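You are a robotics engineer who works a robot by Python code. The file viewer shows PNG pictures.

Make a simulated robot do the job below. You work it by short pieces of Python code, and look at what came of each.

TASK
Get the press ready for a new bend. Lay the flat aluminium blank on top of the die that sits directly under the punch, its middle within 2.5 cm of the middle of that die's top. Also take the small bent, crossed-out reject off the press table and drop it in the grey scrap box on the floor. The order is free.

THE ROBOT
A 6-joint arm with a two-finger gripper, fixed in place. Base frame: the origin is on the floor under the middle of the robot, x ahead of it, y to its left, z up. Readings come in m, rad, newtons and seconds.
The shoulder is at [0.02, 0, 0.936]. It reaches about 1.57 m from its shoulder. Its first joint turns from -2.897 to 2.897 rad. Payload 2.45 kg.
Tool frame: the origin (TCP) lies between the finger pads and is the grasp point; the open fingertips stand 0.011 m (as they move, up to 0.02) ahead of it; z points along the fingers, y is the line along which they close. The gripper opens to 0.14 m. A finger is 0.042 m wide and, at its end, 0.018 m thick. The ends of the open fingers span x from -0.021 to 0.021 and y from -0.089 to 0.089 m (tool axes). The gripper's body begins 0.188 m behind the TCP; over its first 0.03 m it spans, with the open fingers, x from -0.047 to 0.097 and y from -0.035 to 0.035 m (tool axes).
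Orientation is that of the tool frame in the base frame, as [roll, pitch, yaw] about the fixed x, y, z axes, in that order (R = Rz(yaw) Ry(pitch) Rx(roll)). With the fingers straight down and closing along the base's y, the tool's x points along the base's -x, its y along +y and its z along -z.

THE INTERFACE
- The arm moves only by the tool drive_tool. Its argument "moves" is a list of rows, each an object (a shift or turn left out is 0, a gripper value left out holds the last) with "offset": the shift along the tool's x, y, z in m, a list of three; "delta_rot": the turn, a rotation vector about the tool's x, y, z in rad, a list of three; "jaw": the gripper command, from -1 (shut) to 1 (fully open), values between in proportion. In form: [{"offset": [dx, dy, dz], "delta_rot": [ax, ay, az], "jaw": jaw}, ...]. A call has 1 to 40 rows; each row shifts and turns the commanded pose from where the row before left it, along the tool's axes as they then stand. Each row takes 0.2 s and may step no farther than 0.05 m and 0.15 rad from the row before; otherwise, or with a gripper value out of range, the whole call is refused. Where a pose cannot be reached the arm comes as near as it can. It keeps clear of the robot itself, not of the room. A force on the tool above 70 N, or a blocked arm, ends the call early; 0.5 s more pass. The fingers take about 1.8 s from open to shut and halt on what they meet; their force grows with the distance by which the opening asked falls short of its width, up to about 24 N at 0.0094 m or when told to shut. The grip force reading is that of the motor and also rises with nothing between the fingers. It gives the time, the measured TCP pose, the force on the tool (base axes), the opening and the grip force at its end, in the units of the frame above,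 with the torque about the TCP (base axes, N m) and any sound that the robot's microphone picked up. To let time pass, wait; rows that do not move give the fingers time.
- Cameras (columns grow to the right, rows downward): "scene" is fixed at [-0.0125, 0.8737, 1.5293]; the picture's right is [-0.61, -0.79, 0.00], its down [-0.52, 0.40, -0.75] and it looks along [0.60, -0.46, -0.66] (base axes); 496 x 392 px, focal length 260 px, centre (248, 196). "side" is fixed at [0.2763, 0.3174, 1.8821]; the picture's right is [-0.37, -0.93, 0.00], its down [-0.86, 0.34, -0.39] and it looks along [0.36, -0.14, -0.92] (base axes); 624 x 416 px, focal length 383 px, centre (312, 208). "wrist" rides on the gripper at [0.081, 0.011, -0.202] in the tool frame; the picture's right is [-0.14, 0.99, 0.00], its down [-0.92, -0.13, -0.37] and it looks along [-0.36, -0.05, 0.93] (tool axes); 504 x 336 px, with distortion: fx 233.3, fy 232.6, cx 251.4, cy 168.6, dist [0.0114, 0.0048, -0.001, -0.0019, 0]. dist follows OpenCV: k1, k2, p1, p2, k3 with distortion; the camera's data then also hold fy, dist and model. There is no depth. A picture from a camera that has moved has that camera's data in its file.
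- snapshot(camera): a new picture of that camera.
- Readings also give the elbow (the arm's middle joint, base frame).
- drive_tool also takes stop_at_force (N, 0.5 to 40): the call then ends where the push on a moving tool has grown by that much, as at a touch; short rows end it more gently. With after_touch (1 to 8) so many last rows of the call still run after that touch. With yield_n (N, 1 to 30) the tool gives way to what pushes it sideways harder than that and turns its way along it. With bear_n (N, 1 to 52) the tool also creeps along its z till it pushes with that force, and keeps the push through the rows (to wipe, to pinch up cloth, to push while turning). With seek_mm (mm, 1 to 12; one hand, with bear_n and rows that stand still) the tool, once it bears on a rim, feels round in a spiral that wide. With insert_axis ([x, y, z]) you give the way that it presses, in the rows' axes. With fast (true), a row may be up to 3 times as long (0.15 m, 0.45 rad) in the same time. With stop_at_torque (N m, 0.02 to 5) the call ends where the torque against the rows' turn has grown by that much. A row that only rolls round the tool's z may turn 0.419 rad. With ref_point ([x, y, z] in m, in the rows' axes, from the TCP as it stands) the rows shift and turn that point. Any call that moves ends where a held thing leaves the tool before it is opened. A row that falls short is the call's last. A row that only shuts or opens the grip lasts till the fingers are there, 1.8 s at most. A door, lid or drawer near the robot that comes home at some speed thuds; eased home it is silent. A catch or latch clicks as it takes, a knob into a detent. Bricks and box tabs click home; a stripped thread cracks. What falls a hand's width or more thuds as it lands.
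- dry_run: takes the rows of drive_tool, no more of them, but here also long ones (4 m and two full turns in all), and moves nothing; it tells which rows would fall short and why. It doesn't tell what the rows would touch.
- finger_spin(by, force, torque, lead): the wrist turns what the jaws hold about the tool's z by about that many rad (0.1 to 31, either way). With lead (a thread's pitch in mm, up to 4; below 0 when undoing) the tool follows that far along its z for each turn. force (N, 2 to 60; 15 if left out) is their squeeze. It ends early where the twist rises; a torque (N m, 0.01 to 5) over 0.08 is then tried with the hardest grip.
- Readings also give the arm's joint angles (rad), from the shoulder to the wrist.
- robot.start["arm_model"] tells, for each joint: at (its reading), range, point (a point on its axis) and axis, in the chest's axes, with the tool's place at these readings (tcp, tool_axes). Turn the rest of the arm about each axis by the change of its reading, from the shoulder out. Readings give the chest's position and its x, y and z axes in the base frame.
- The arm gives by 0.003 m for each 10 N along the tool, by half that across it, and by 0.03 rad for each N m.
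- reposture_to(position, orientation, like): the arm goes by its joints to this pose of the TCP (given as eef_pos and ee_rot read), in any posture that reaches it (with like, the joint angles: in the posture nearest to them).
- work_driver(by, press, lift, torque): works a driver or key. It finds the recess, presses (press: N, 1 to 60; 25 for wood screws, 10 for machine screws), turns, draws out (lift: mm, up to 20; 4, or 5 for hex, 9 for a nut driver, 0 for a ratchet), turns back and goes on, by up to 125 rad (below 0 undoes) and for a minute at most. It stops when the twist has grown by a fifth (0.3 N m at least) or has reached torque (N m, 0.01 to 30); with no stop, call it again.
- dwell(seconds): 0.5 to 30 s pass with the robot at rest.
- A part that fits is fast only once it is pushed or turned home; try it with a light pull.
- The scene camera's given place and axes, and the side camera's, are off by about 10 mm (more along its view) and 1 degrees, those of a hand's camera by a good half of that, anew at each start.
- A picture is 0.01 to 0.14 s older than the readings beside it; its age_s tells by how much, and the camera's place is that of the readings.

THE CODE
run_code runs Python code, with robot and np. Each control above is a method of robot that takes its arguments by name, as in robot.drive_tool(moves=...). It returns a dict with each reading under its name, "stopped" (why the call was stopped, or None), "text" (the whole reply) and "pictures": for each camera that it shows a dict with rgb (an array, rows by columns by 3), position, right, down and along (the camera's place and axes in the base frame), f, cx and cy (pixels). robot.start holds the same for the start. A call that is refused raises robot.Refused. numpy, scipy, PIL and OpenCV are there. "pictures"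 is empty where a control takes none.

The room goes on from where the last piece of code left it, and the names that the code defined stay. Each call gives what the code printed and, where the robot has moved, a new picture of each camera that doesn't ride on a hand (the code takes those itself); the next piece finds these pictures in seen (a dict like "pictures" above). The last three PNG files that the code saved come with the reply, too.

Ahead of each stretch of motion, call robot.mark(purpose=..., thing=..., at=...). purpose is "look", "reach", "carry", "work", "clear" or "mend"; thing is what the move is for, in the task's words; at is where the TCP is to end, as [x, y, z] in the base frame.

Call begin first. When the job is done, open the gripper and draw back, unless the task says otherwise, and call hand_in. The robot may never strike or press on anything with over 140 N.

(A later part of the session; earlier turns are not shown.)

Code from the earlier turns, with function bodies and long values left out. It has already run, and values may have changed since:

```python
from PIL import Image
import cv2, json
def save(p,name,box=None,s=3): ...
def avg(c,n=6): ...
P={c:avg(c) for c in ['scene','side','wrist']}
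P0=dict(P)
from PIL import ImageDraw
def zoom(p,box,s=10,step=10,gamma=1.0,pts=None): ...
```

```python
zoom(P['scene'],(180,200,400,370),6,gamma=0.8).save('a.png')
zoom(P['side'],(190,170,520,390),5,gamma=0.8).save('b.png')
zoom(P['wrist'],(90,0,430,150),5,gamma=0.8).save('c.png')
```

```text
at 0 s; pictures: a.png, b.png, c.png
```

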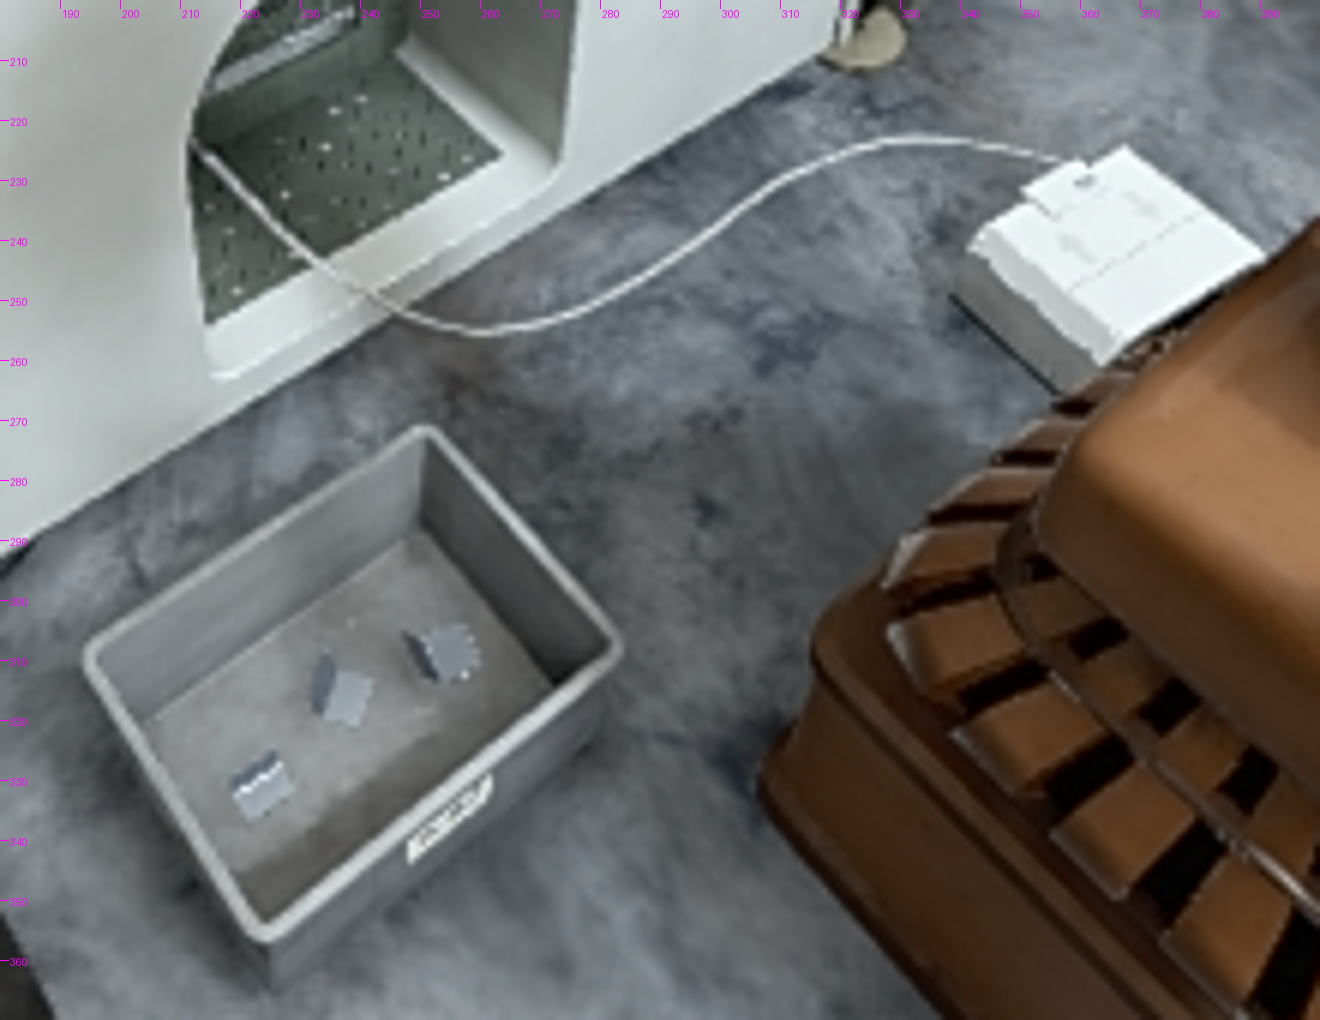

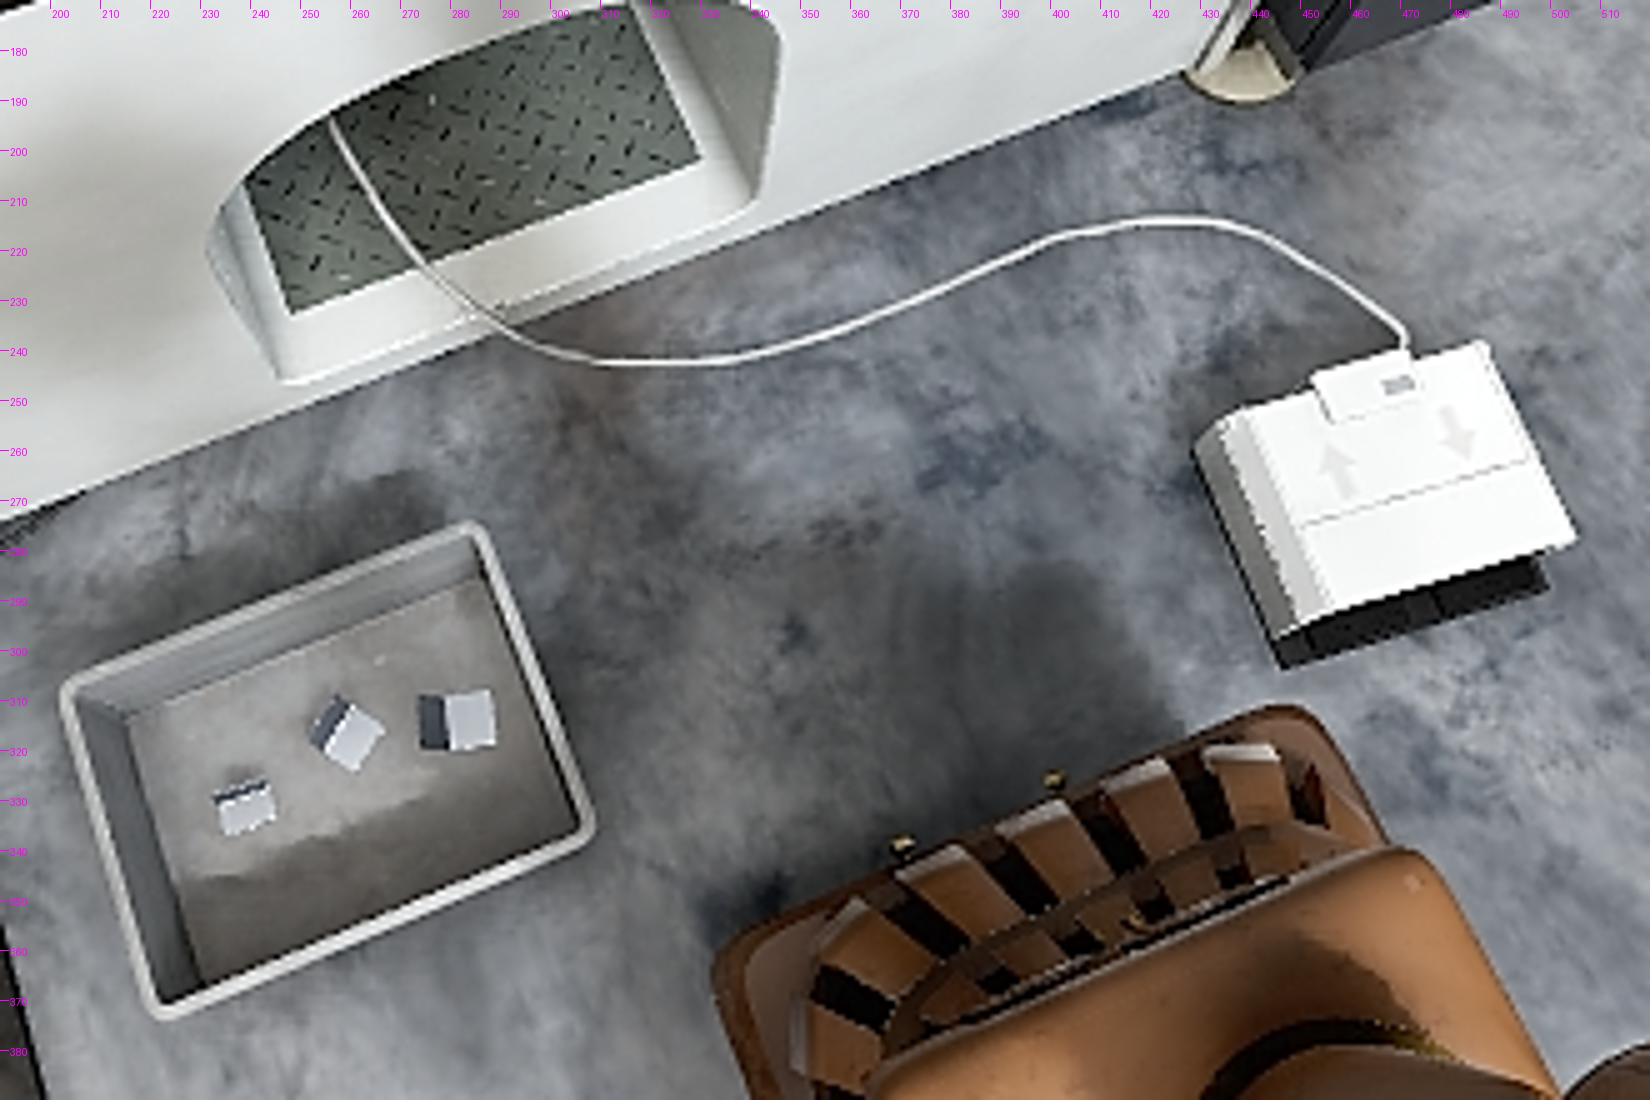

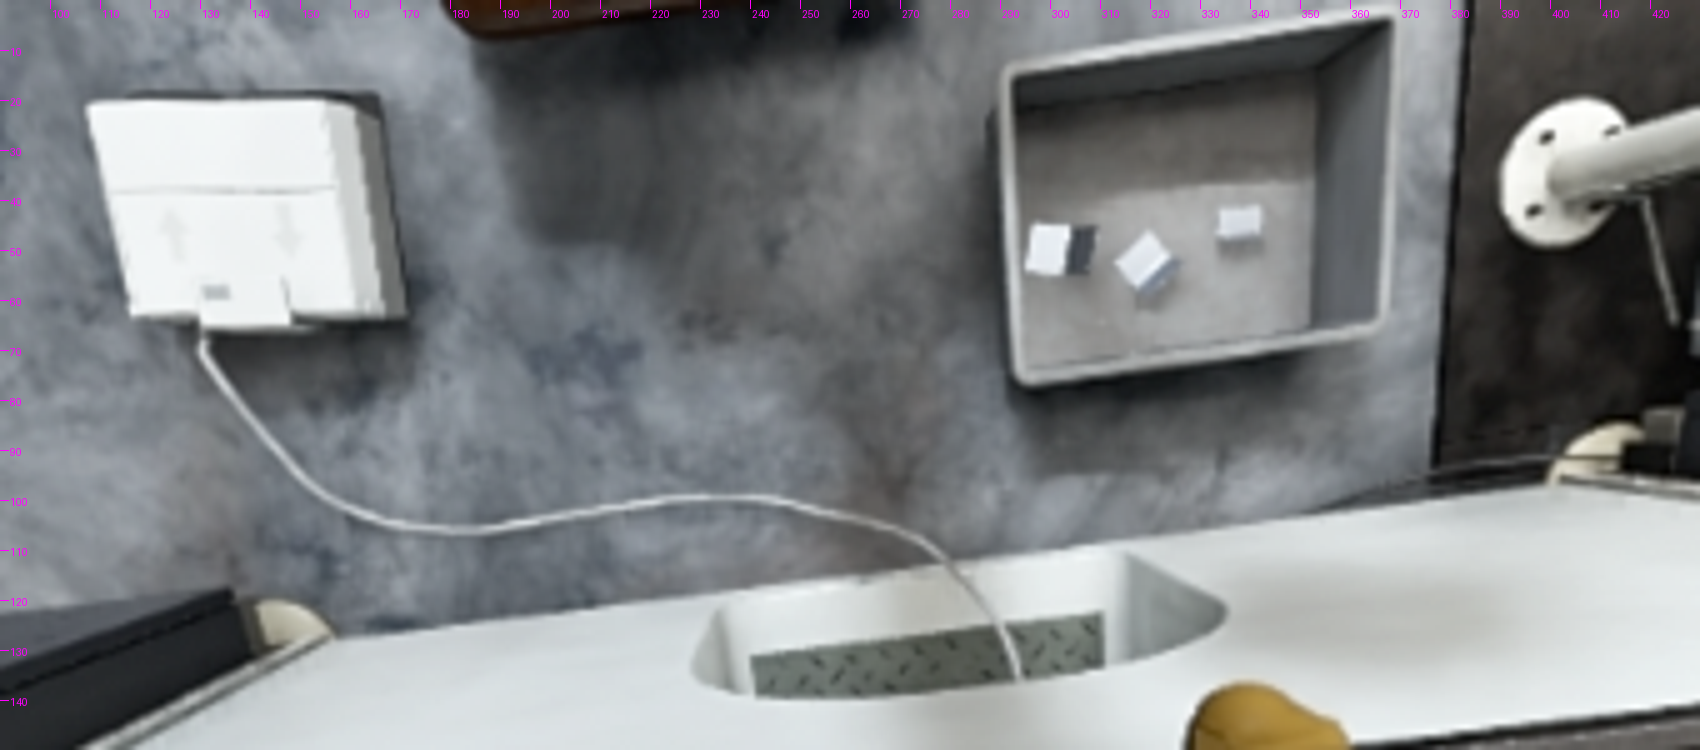

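```python
from scipy.optimize import least_squares
from scipy.spatial.transform import Rotation as Rot
np.set_printoptions(precision=4,suppress=True,linewidth=150)
obs={}
def add(name,crops,*uv):
    for (c,(x0,y0,s)),q in zip(crops.items(),uv):
        if q is not None: obs.setdefault(name,{})[c]=(x0+q[0]/s,y0+q[1]/s)
A={'scene':(200,50,12),'side':(215,15,8),'w0':(160,170,8)}
add('b_nl',A,(925,683),(1020,573),(527,185))
add('b_fl',A,(808,626),(943,402),(552,404))
add('b_fr',A,(1090,552),(1352,294),None)
add('b_nr',A,(1205,606),(1443,458),None)
add('dL_fbl',A,(350,838),(250,795),None)
add('dL_fbr',A,(565,770),(527,703),(1105,157))
add('dL_ftl',A,(338,608),(203,622),None)
add('dL_ftr',A,(566,550),(508,523),(1163,305))
add('dL_btl',A,(270,567),(162,508),None)
add('dL_btr',A,(500,513),(458,416),(1170,460))
add('dR_fbl',A,(592,762),(573,688),(1050,161))
add('dR_fbr',A,(787,703),(840,601),(733,196))
add('dR_ftl',A,(590,543),(553,508),(1102,315))
add('dR_ftr',A,(802,488),(843,415),(727,353))
add('dR_btl',A,(525,508),(503,398),(1114,463))
add('p_l',A,(298,420),(140,428),None)
add('p_r',A,(530,368),(458,328),(1222,526))
add('gauge_tr',A,(778,342),(944,84),(497,733))
add('gauge_br',A,(780,405),(944,135),(505,673))
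B={'scene':(140,105,18),'side':(105,110,14),'w0':(424,145,14)}
add('r_tl',B,(275,380),(183,280),(938,688))
add('r_tr',B,(630,283),(615,145),(412,750))
add('r_bl',B,(365,610),(312,500),(718,465))
add('r_br',B,(692,513),(730,367),(215,520))
add('r_fl',B,(455,703),(367,718),(778,203))
add('r_fr',B,(785,597),(800,575),(258,262))
add('r_x',B,(585,597),(552,545),(498,356))
C={'scene':(180,200,6),'side':(190,170,5),'w0':(90,0,5)}
add('box_fr',C,(424,430),(474,527),(1022,380))
add('box_fl',C,(90,657),(66,692),(1384,326))
add('box_nl',C,(263,936),(160,1013),(1396,8))
add('box_nr',C,(618,647),(590,832),(1008,70))
add('arch_l',C,(207,326),(291,316),(1103,611))
add('arch_r',C,(503,154),(702,158),(751,656))
add('pedal',C,(1085,181),(1398,385),(216,292))
add('spot',C,(703,510),(793,632),(772,245))
add('scrap',C,(345,698),(353,738),(1143,260))
cams={'scene':P0['scene'],'side':P0['side'],'w0':P0['wrist']}
def grp(c): return c if c in('scene','side') else 'wrist'
corr={g:np.zeros(6) for g in ['scene','side','wrist']}
def campose(p,d):
    R=np.array([p['right'],p['down'],p['along']]).T
    U,_,Vt=np.linalg.svd(R);R=U@Vt
    return np.array(p['position'])+R@d[:3], R@Rot.from_rotvec(d[3:]).as_matrix()
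def proj(p,d,X):
    t,R=campose(p,d); q=(np.atleast_2d(X)-t)@R
    x=q[:,0]/q[:,2];y=q[:,1]/q[:,2]
    if 'dist' in p:
        k1,k2,p1,p2,k3=p['dist'];r2=x*x+y*y;f=1+k1*r2+k2*r2**2+k3*r2**3
        x,y=x*f+2*p1*x*y+p2*(r2+2*x*x),y*f+p1*(r2+2*y*y)+2*p2*x*y
    return np.c_[p['f']*x+p['cx'],p.get('fy',p['f'])*y+p['cy']]
def ray(p,d,uv):
    t,R=campose(p,d)
    K=np.array([[p['f'],0,p['cx']],[0,p.get('fy',p['f']),p['cy']],[0,0,1]])
    xy=cv2.undistortPoints(np.array([[uv]],float),K,np.array(p.get('dist',np.zeros(5)),float))[0,0]
    v=R@np.r_[xy,1];return t,v/np.linalg.norm(v)
def tri(o):
    M=np.zeros((3,3));b=np.zeros(3)
    for c,uv in o.items():
        t,v=ray(cams[c],corr[grp(c)],uv);Q=np.eye(3)-np.outer(v,v);M+=Q;b+=Q@t
    return np.linalg.solve(M,b)
def onz(c,uv,z):
    t,v=ray(cams[c],corr[grp(c)],uv);return t+v*(z-t[2])/v[2]
def BA(extra=None,verbose=True):
    names=[n for n in obs if len(obs[n])>1];G=['scene','side','wrist']
    x0=np.r_[np.concatenate([corr[g] for g in G]),np.concatenate([tri(obs[n]) for n in names])]
    sig={'scene':np.r_[.006,.006,.012,[.01]*3],'side':np.r_[.006,.006,.012,[.01]*3],'wrist':np.r_[.0035,.0035,.006,[.006]*3]}
    def f(x):
        d={g:x[6*i:6*i+6] for i,g in enumerate(G)};X=dict(zip(names,x[18:].reshape(-1,3)))
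        r=[d[g]/sig[g] for g in G]
        for c in cams:
            ns=[n for n in names if c in obs[n]]
            if ns: r.append(((proj(cams[c],d[grp(c)],np.array([X[n] for n in ns]))-np.array([obs[n][c] for n in ns]))/0.4).ravel())
        if extra: r.append(np.array(extra(X)))
        return np.concatenate(r)
    s=least_squares(f,x0,loss='soft_l1',f_scale=2,x_scale=0.01)
    for i,g in enumerate(G): corr[g]=s.x[6*i:6*i+6]
    X=dict(zip(names,s.x[18:].reshape(-1,3)))
    sd=np.sqrt(np.diag(np.linalg.inv(s.jac.T@s.jac)))[18:].reshape(-1,3)
    if verbose:
        print(corr,s.cost)
        for n,e in zip(names,sd): print(n,X[n],e,{c:round(float(np.linalg.norm(proj(cams[c],corr[grp(c)],X[n])[0]-obs[n][c])),1) for c in obs[n]})
    return X
def extra(X):
    r=[X['spot'][2]/0.005]
    zs=[X[n][2] for n in ['b_nl','b_fl','b_fr','b_nr','r_bl','r_br','r_fl','r_fr','r_x']]
    r+=list((np.array(zs)-np.mean(zs))/0.001)
    return r
X=BA(extra)
```

```text
{'scene': array([-0.0055, -0.0101, -0.0032,  0.0065,  0.0005, -0.0065]), 'side': array([-0.0019, -0.0001, -0.0055, -0.0018, -0.0116,  0.0098]), 'wrist': array([-0.0014, -0.003 ,  0.0033, -0.0017,  0.0034, -0.0074])} 30.176165327517086
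b_nl [ 0.9208 -0.0188  1.0295] [0.0049 0.0043 0.0049] {'scene': 0.4, 'side': 0.1, 'w0': 0.2}
b_fl [ 1.0014 -0.0242  1.0293] [0.0052 0.0045 0.0049] {'scene': 0.3, 'side': 0.0, 'w0': 0.1}
b_fr [ 0.9897 -0.1817  1.0296] [0.0057 0.0052 0.0049] {'scene': 0.5, 'side': 0.2}
b_nr [ 0.9097 -0.1775  1.0295] [0.0053 0.005  0.0049] {'scene': 0.2, 'side': 0.1}
dL_fbl [0.9329 0.2598 1.0325] [0.0052 0.0042 0.0055] {'scene': 0.2, 'side': 0.1}
dL_fbr [0.9325 0.1594 1.033 ] [0.0048 0.004  0.0052] {'scene': 0.2, 'side': 0.3, 'w0': 0.2}
dL_ftl [0.9342 0.2592 1.1188] [0.005  0.0041 0.0053] {'scene': 0.3, 'side': 0.2}
dL_ftr [0.9327 0.1582 1.1195] [0.0046 0.0039 0.0051] {'scene': 0.1, 'side': 0.2, 'w0': 0.1}
dL_btl [0.9815 0.2575 1.1195] [0.0052 0.0042 0.0054] {'scene': 0.3, 'side': 0.2}
dL_btr [0.98   0.1577 1.1204] [0.0048 0.004  0.0052] {'scene': 0.6, 'side': 0.3, 'w0': 0.4}
dR_fbl [0.9332 0.1429 1.0315] [0.0049 0.004  0.0053] {'scene': 0.5, 'side': 0.1, 'w0': 0.2}
dR_fbr [0.9315 0.0446 1.0326] [0.005  0.0042 0.0053] {'scene': 0.2, 'side': 0.2, 'w0': 0.1}
dR_ftl [0.9352 0.1426 1.1172] [0.0047 0.0039 0.0051] {'scene': 0.5, 'side': 0.2, 'w0': 0.1}
dR_ftr [0.9328 0.0429 1.1188] [0.0048 0.004  0.0052] {'scene': 0.1, 'side': 0.2, 'w0': 0.1}
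dR_btl [0.9809 0.1425 1.1194] [0.0048 0.004  0.0052] {'scene': 0.3, 'side': 0.3, 'w0': 0.2}
p_l [0.9575 0.259  1.1789] [0.0049 0.004  0.0053] {'scene': 0.1, 'side': 0.0}
p_r [0.9573 0.1586 1.1788] [0.0046 0.0039 0.0051] {'scene': 0.3, 'side': 0.2, 'w0': 0.0}
gauge_tr [ 1.0387 -0.0362  1.1335] [0.0057 0.0045 0.0056] {'scene': 0.4, 'side': 0.2, 'w0': 0.1}
gauge_br [ 1.0397 -0.0374  1.1093] [0.0056 0.0046 0.0056] {'scene': 0.2, 'side': 0.4, 'w0': 0.3}
r_tl [0.9783 0.5786 1.0753] [0.005  0.0049 0.0051] {'scene': 0.7, 'side': 0.3, 'w0': 0.5}
r_tr [0.977  0.498  1.0768] [0.0049 0.0046 0.0051] {'scene': 0.3, 'side': 0.3, 'w0': 0.2}
r_bl [0.9589 0.5798 1.0298] [0.0051 0.0049 0.0049] {'scene': 0.3, 'side': 0.4, 'w0': 0.2}
r_br [0.959  0.4996 1.029 ] [0.0049 0.0046 0.0049] {'scene': 0.2, 'side': 0.3, 'w0': 0.2}
r_fl [0.9104 0.5797 1.0291] [0.0049 0.0048 0.0049] {'scene': 0.4, 'side': 0.0, 'w0': 0.2}
r_fr [0.9105 0.4988 1.0286] [0.0048 0.0045 0.0049] {'scene': 0.4, 'side': 0.2, 'w0': 0.1}
r_x [0.9328 0.5395 1.03  ] [0.0049 0.0047 0.0049] {'scene': 0.4, 'side': 0.1, 'w0': 0.1}
box_fr [0.6922 0.3121 0.1652] [0.0075 0.006  0.0082] {'scene': 0.1, 'side': 0.2, 'w0': 0.3}
box_fl [0.6877 0.6955 0.1734] [0.0078 0.0065 0.0084] {'scene': 0.6, 'side': 0.2, 'w0': 0.8}
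box_nl [0.4067 0.6936 0.1727] [0.0077 0.0065 0.0076] {'scene': 0.1, 'side': 0.2, 'w0': 0.2}
box_nr [0.4063 0.3133 0.1752] [0.0074 0.006  0.0076] {'scene': 0.1, 'side': 0.3, 'w0': 0.2}
arch_l [0.967  0.4036 0.1166] [0.0083 0.0064 0.0095] {'scene': 0.3, 'side': 0.5, 'w0': 0.4}
arch_r [ 0.9708 -0.0324  0.1097] [0.0084 0.007  0.0101] {'scene': 0.2, 'side': 0.2, 'w0': 0.1}
pedal [ 0.4958 -0.5439  0.1372] [0.0082 0.0086 0.0091] {'scene': 0.3, 'side': 0.0, 'w0': 0.2}
spot [ 0.5151  0.0598 -0.0012] [0.0081 0.0067 0.0049] {'scene': 0.5, 'side': 0.5, 'w0': 0.8}
scrap [ 0.5844  0.4903 -0.0007] [0.0082 0.0066 0.0091] {'scene': 0.2, 'side': 0.2, 'w0': 0.1}
at 0 s; pictures: none, as the robot has not moved
```

```python
zoom(P['scene'],(265,0,335,60),16,gamma=0.7).save('a.png')
zoom(P['side'],(285,0,415,90),11,gamma=0.8).save('b.png')
zoom(P['wrist'],(120,125,390,225),6,gamma=0.7).save('c.png')
```

```text
at 0 s; pictures: a.png, b.png, c.png
```

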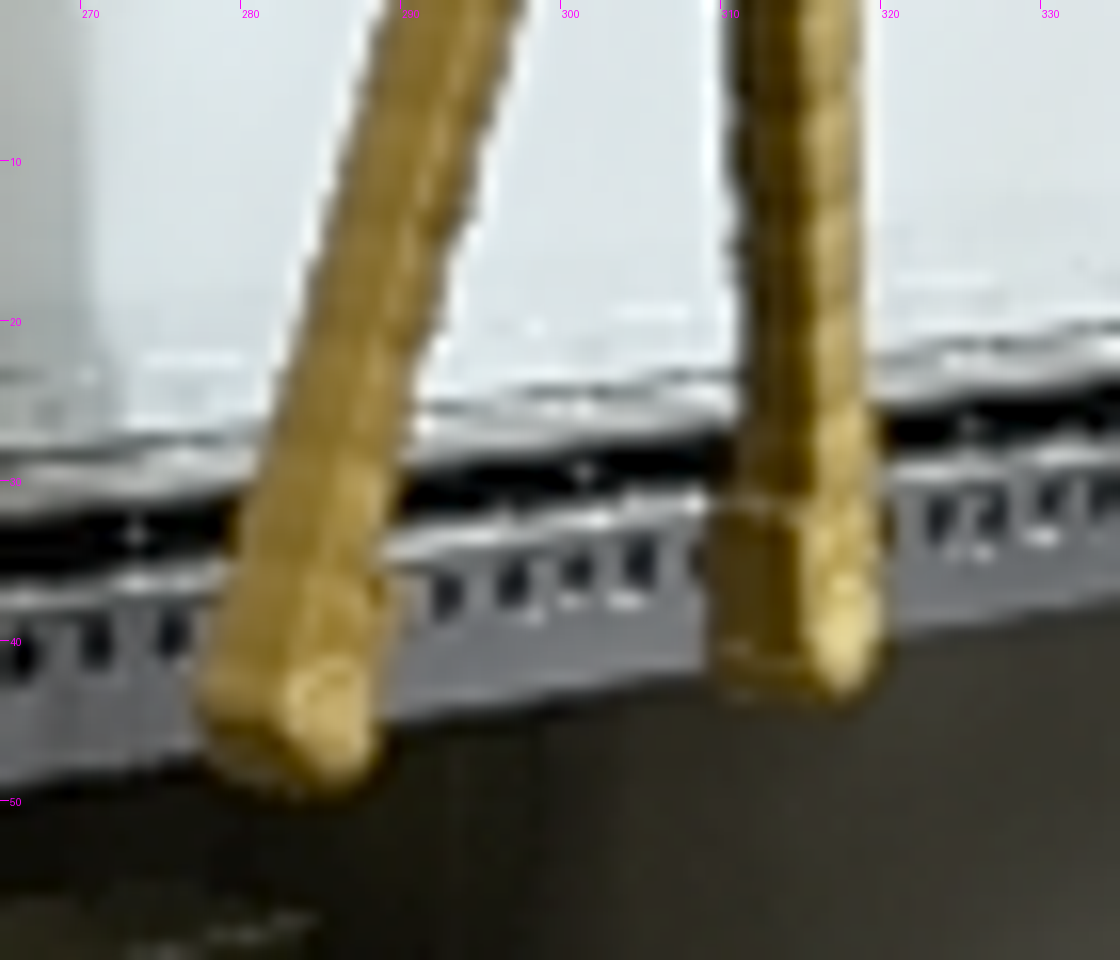

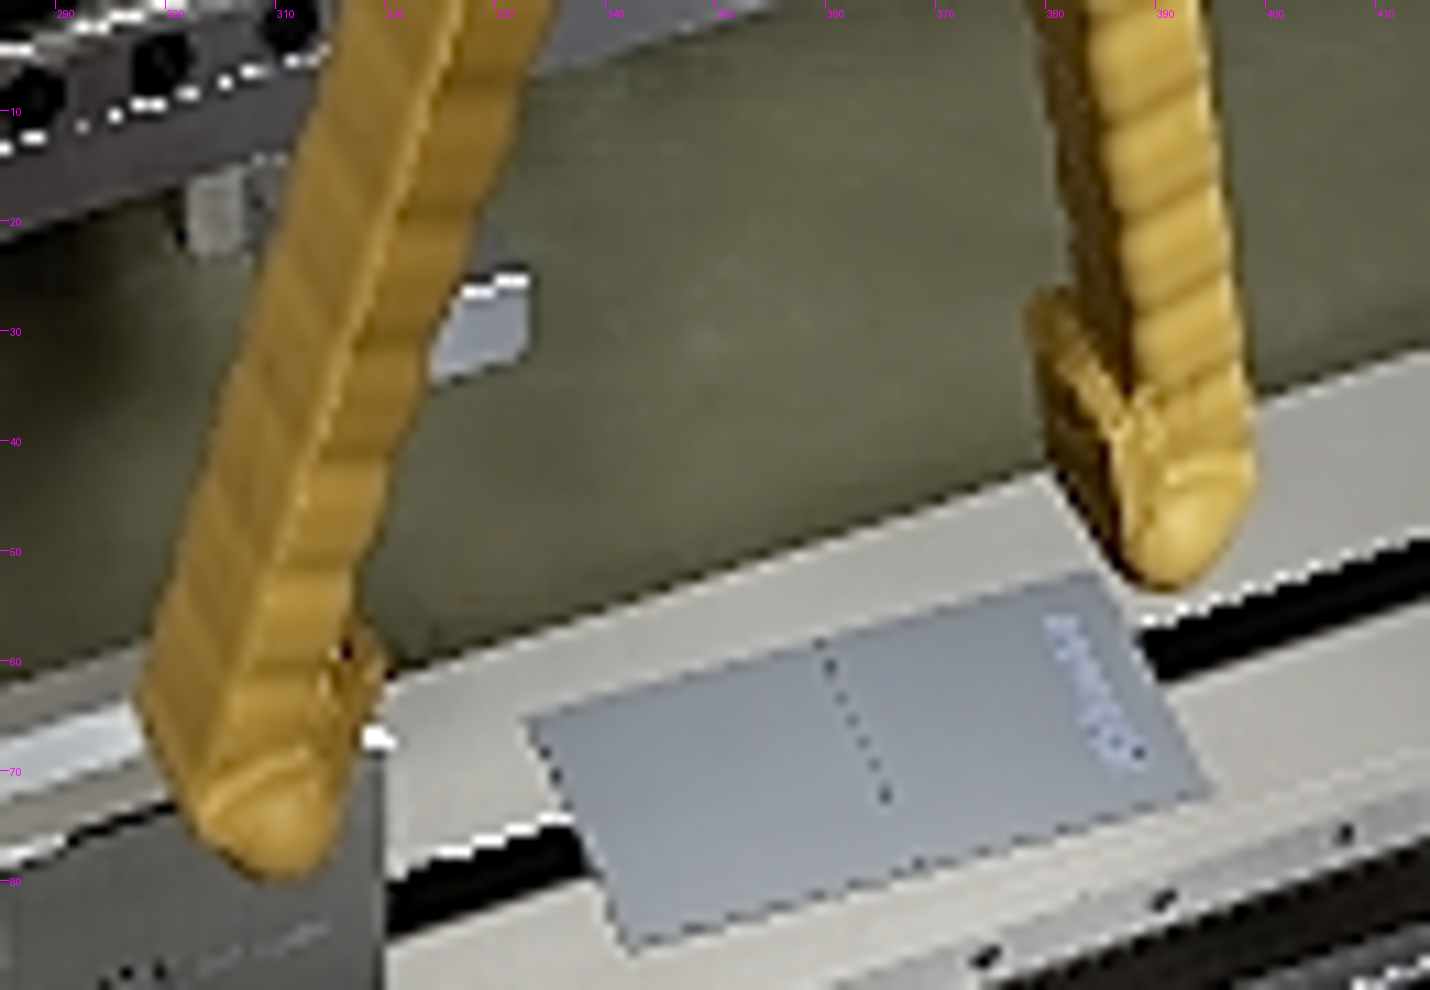

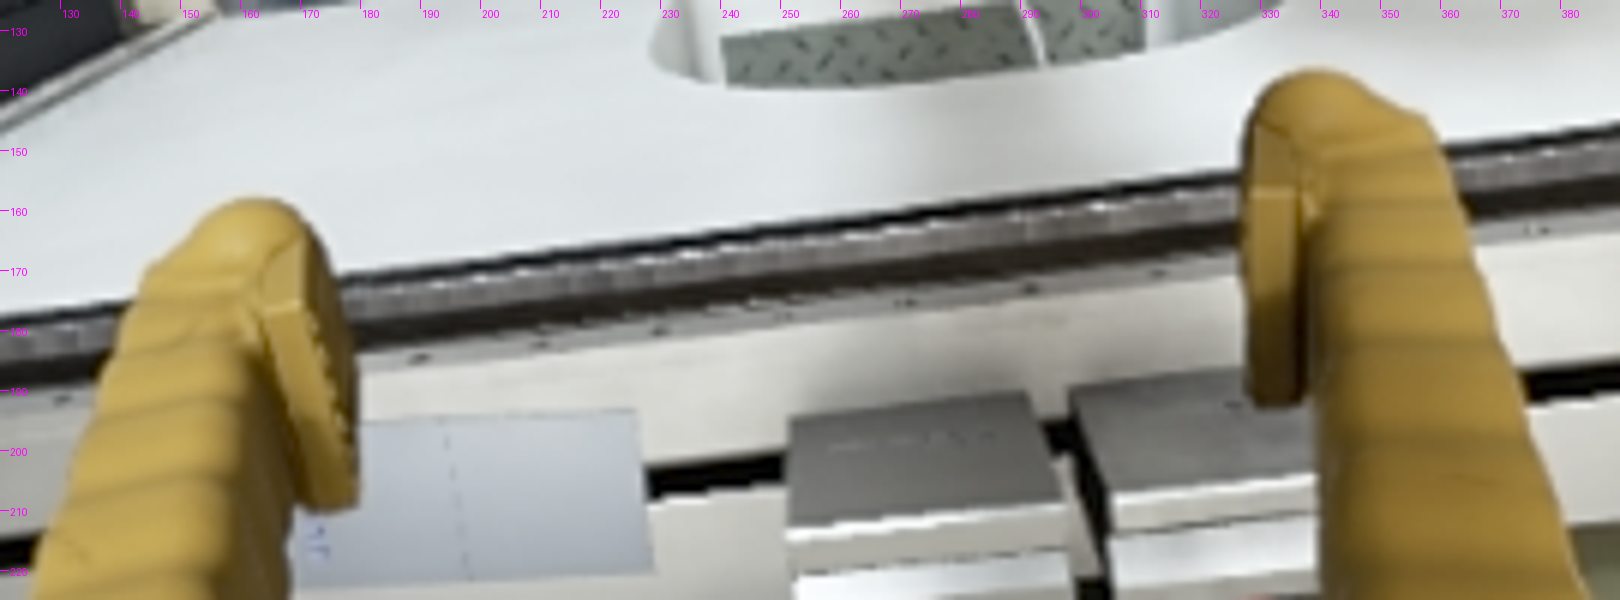

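```python
zoom(P['scene'],(0,0,400,260),4,step=20,gamma=0.6).save('a.png')
zoom(P['side'],(0,0,624,330),3,step=20,gamma=0.6).save('b.png')
zoom(P['wrist'],(0,100,504,336),3.5,step=20,gamma=0.6).save('c.png')
```

```text
at 0 s; pictures: a.png, b.png, c.png
```

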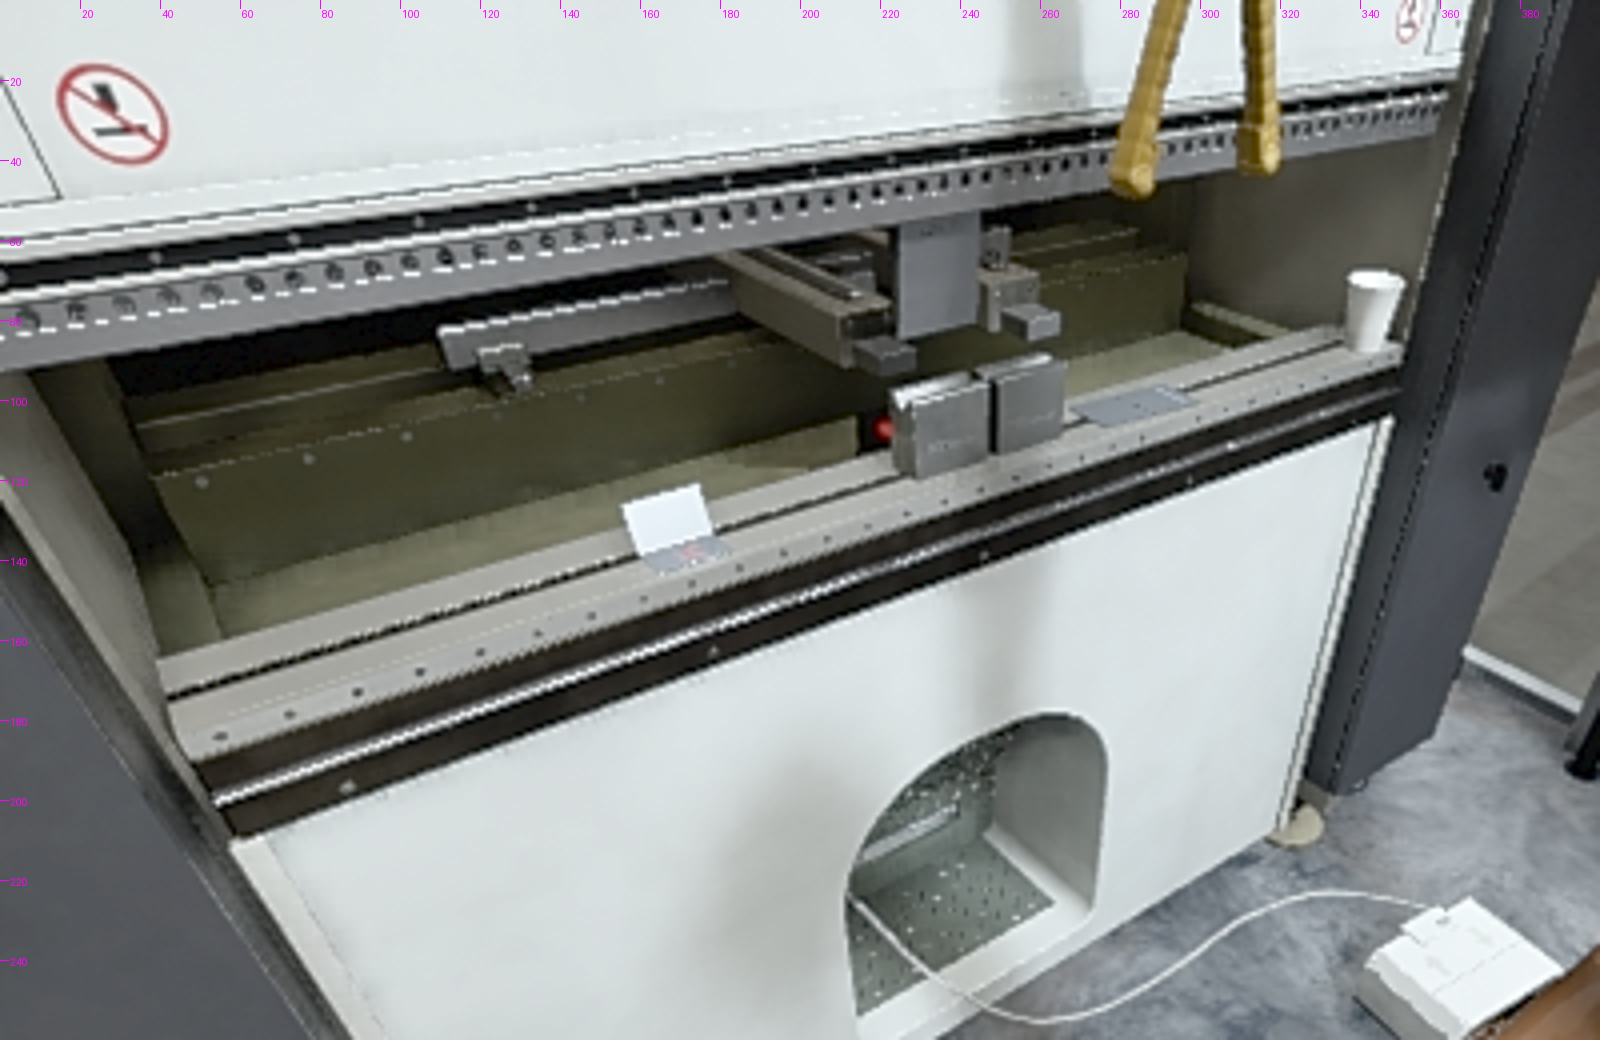

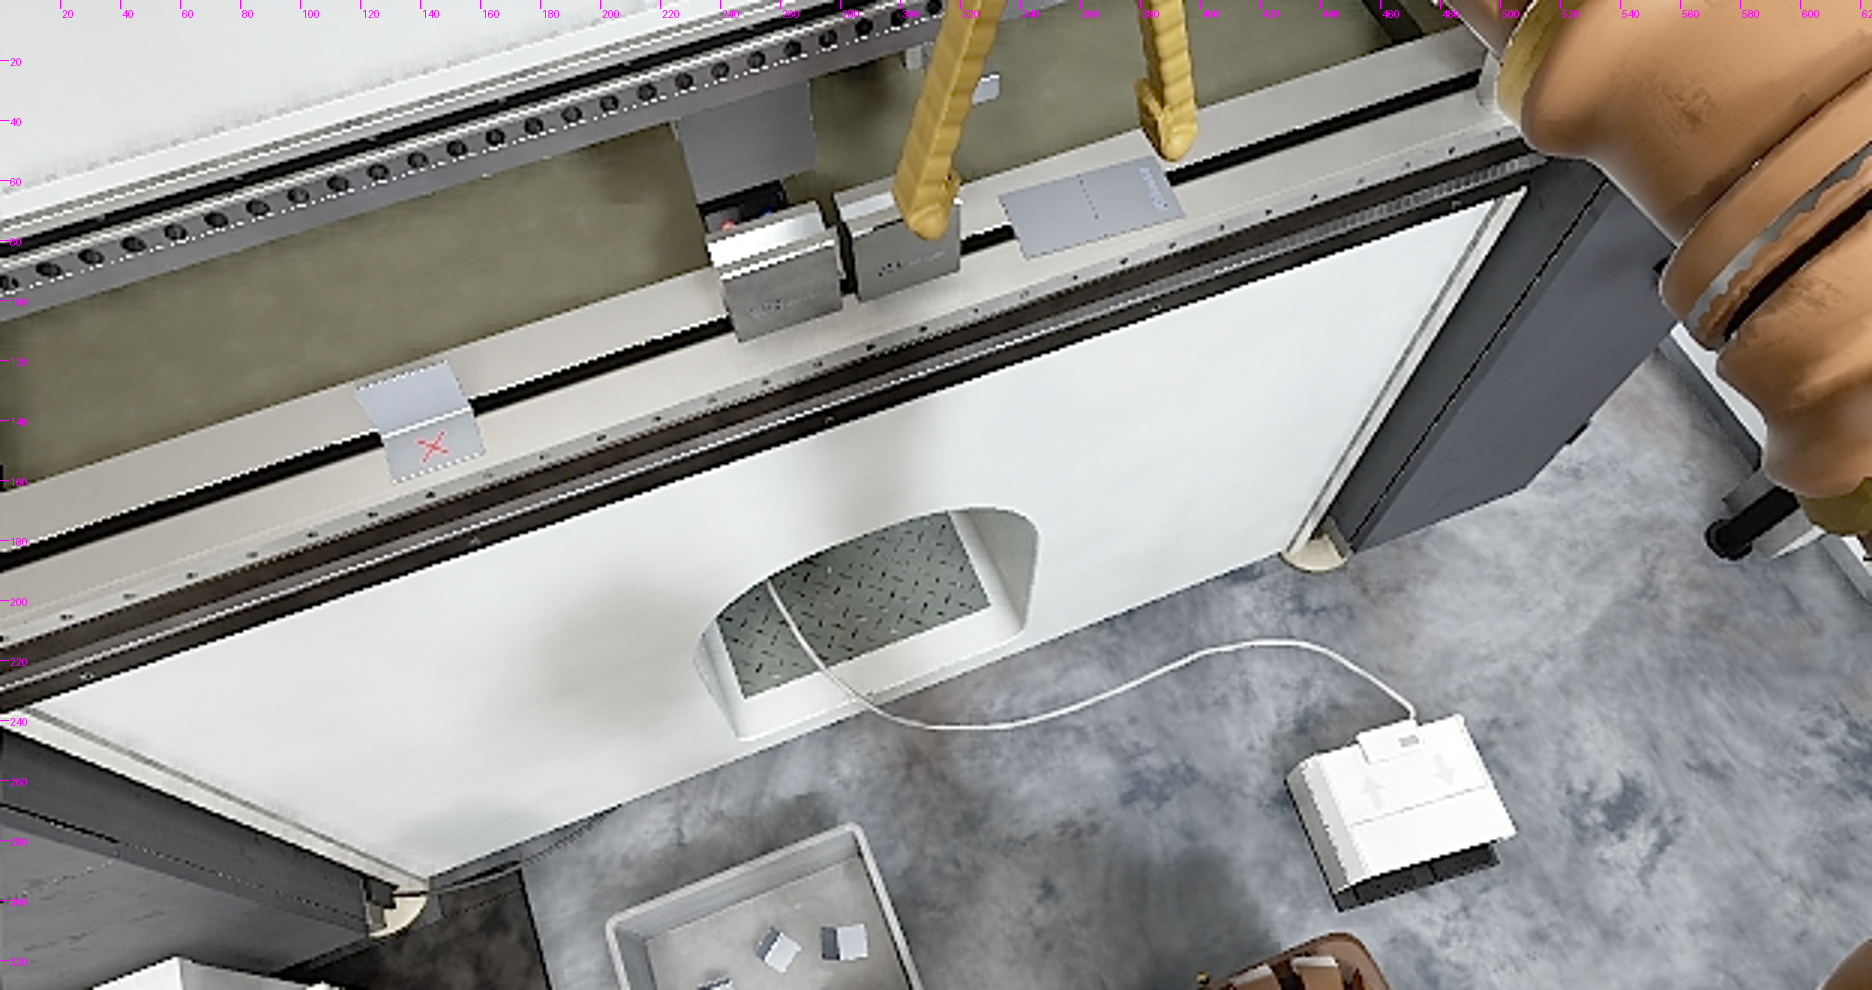

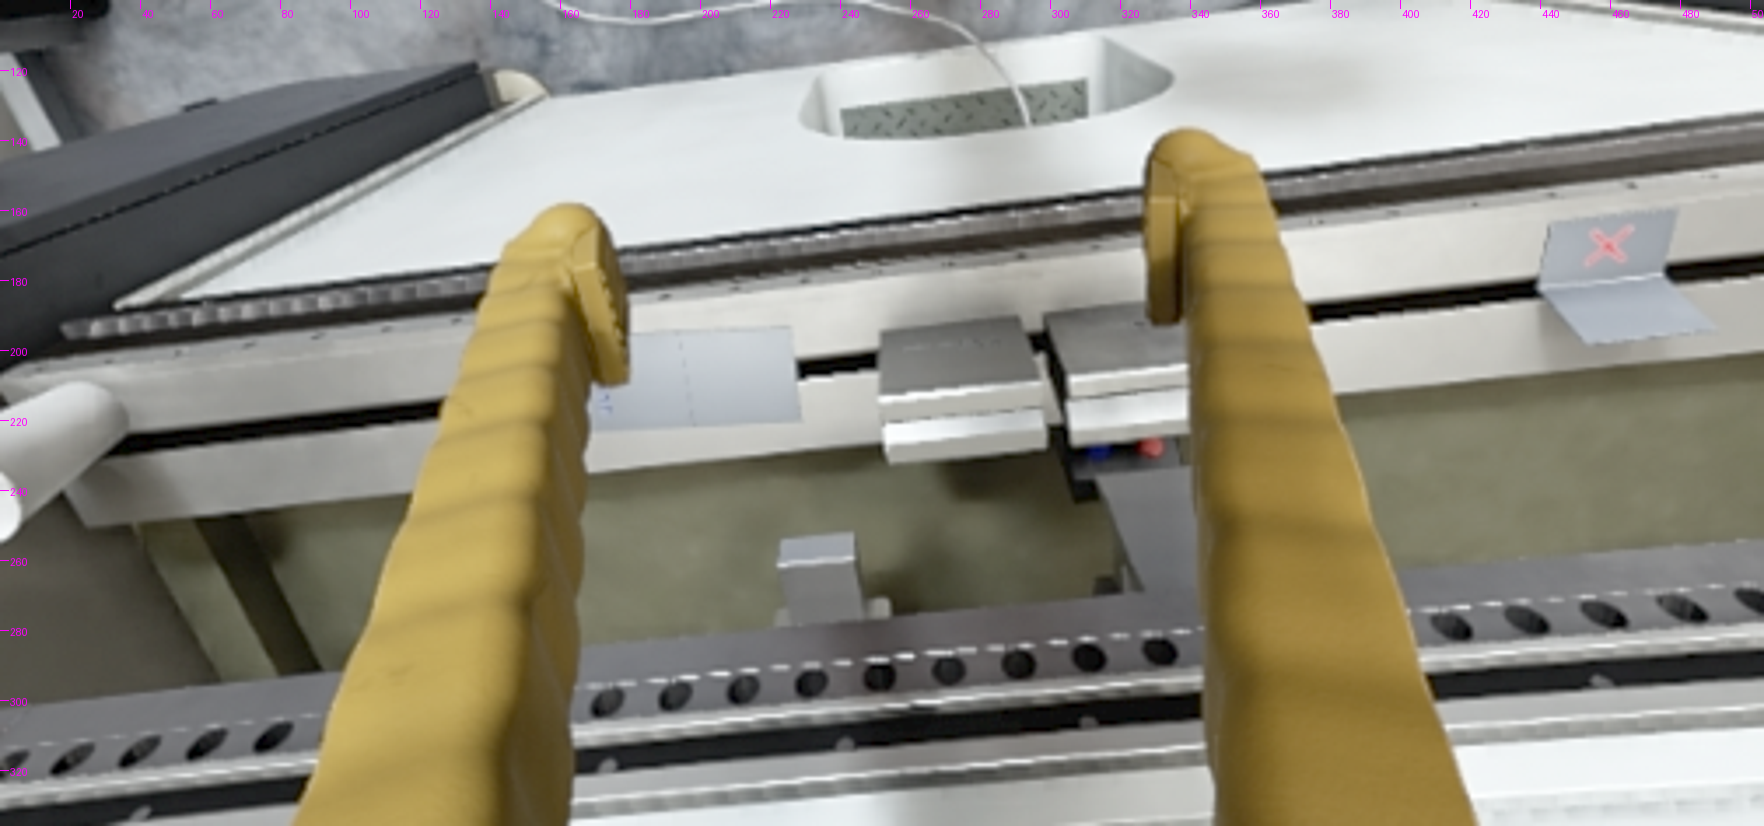

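```python
def line_xz(o):
    M=np.zeros((2,2));b=np.zeros(2);L=[]
    for c,uv in o.items():
        t,v=ray(cams[c],corr[grp(c)],uv);t=t[[0,2]];v=v[[0,2]];v/=np.linalg.norm(v)
        Q=np.eye(2)-np.outer(v,v);M+=Q;b+=Q@t;L.append((Q,t))
    x=np.linalg.solve(M,b);return x,[round(float(np.linalg.norm(Q@(x-t))),4) for Q,t in L]
D={'scene':(0,0,4),'side':(0,0,3),'w0':(0,100,3.5)}
def mk(crops,*uv): return {c:(x0+q[0]/s,y0+q[1]/s) for (c,(x0,y0,s)),q in zip(crops.items(),uv) if q is not None}
print('beam bottom',line_xz(mk(A,(300,72),(440,90),(1000,825))))
print('holes',line_xz(mk(D,(640,226),(610,104),(880,676))))
print('screws',line_xz(mk(D,(633,193),(502,102),(846,743))))
print('table screws',line_xz(mk(A,(648,834),(742,757),(560,82))))
print('table back',line_xz(mk(A,(1000,545),(1000,322),(400,488))))
for c,uv in mk(A,(1000,545),(1000,322),(400,488)).items(): print(c,onz(c,uv,1.028))
print('front')
for c,uv in mk(A,None,(1000,653),(400,112)).items(): print(c,onz(c,uv,1.028))
for c,uv in mk(B,(700,640),(600,718),(400,160)).items(): print(c,onz(c,uv,1.028))
print('slot')
for c,uv in mk(A,None,(900,545),(640,253)).items(): print(c,onz(c,uv,1.028))
for c,uv in mk(A,None,(900,505),(640,297)).items(): print(c,onz(c,uv,1.028))
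print('rail highlight',line_xz(mk(D,(600,657),(600,485),(900,242))))
print('black bottom',line_xz(mk(D,(600,705),(600,513),(900,218))))
print('gaugeL',[onz('scene',(200+u/12,50+v/12),1.1335) for u,v in [(245,465),(345,445)]])
print('cup',tri(mk(D,(1365,345),None,(85,405))))
def pose(r): return np.array(r['eef_pos']),Rot.from_euler('xyz',r['ee_rot']).as_matrix()
p0,R0=pose(robot.start)
# overlay finger boxes
pts=[]
for sy in(-1,1):
    for x in(-.021,0,.021):
        for z in (0.011,0,-0.02):
            pts.append([x,sy*0.07,z])
pts=np.array(pts)@R0.T+p0
zoom(P['scene'],(265,0,335,60),16,gamma=0.7,pts=proj(P['scene'],corr['scene'],pts)).save('a.png')
zoom(P['side'],(285,0,415,90),11,gamma=0.8,pts=proj(P['side'],corr['side'],pts)).save('b.png')
zoom(P['wrist'],(120,125,390,225),6,gamma=0.7,pts=proj(P['wrist'],corr['wrist'],pts)).save('c.png')
```

```text
beam bottom (array([0.9194, 1.2982]), [0.0, 0.0005, 0.0005])
holes (array([0.913 , 1.3307]), [0.0, 0.0008, 0.0008])
screws (array([0.9139, 1.3543]), [0.0001, 0.0008, 0.0009])
table screws (array([0.8925, 1.0192]), [0.0001, 0.0002, 0.0001])
table back (array([1.0322, 1.0236]), [0.0001, 0.0004, 0.0004])
scene [ 1.0232 -0.1608  1.028 ]
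side [ 1.0289 -0.0586  1.028 ]
w0 [ 1.0286 -0.0799  1.028 ]
front
side [0.8927 0.0009 1.028 ]
w0 [ 0.8921 -0.053   1.028 ]
scene [0.9029 0.5247 1.028 ]
side [0.8946 0.54   1.028 ]
w0 [0.8955 0.5189 1.028 ]
slot
side [0.9491 0.0146 1.028 ]
w0 [0.9504 0.0124 1.028 ]
side [0.9655 0.0077 1.028 ]
w0 [0.9663 0.0101 1.028 ]
rail highlight (array([0.8827, 0.9786]), [0.0023, 0.0068, 0.0048])
black bottom (array([0.8846, 0.9269]), [0.0016, 0.0046, 0.0031])
gaugeL [array([1.0465, 0.2268, 1.1335]), array([1.0428, 0.1831, 1.1335])]
cup [ 0.9162 -0.527   1.0348]
at 0 s; pictures: a.png, b.png, c.png
```

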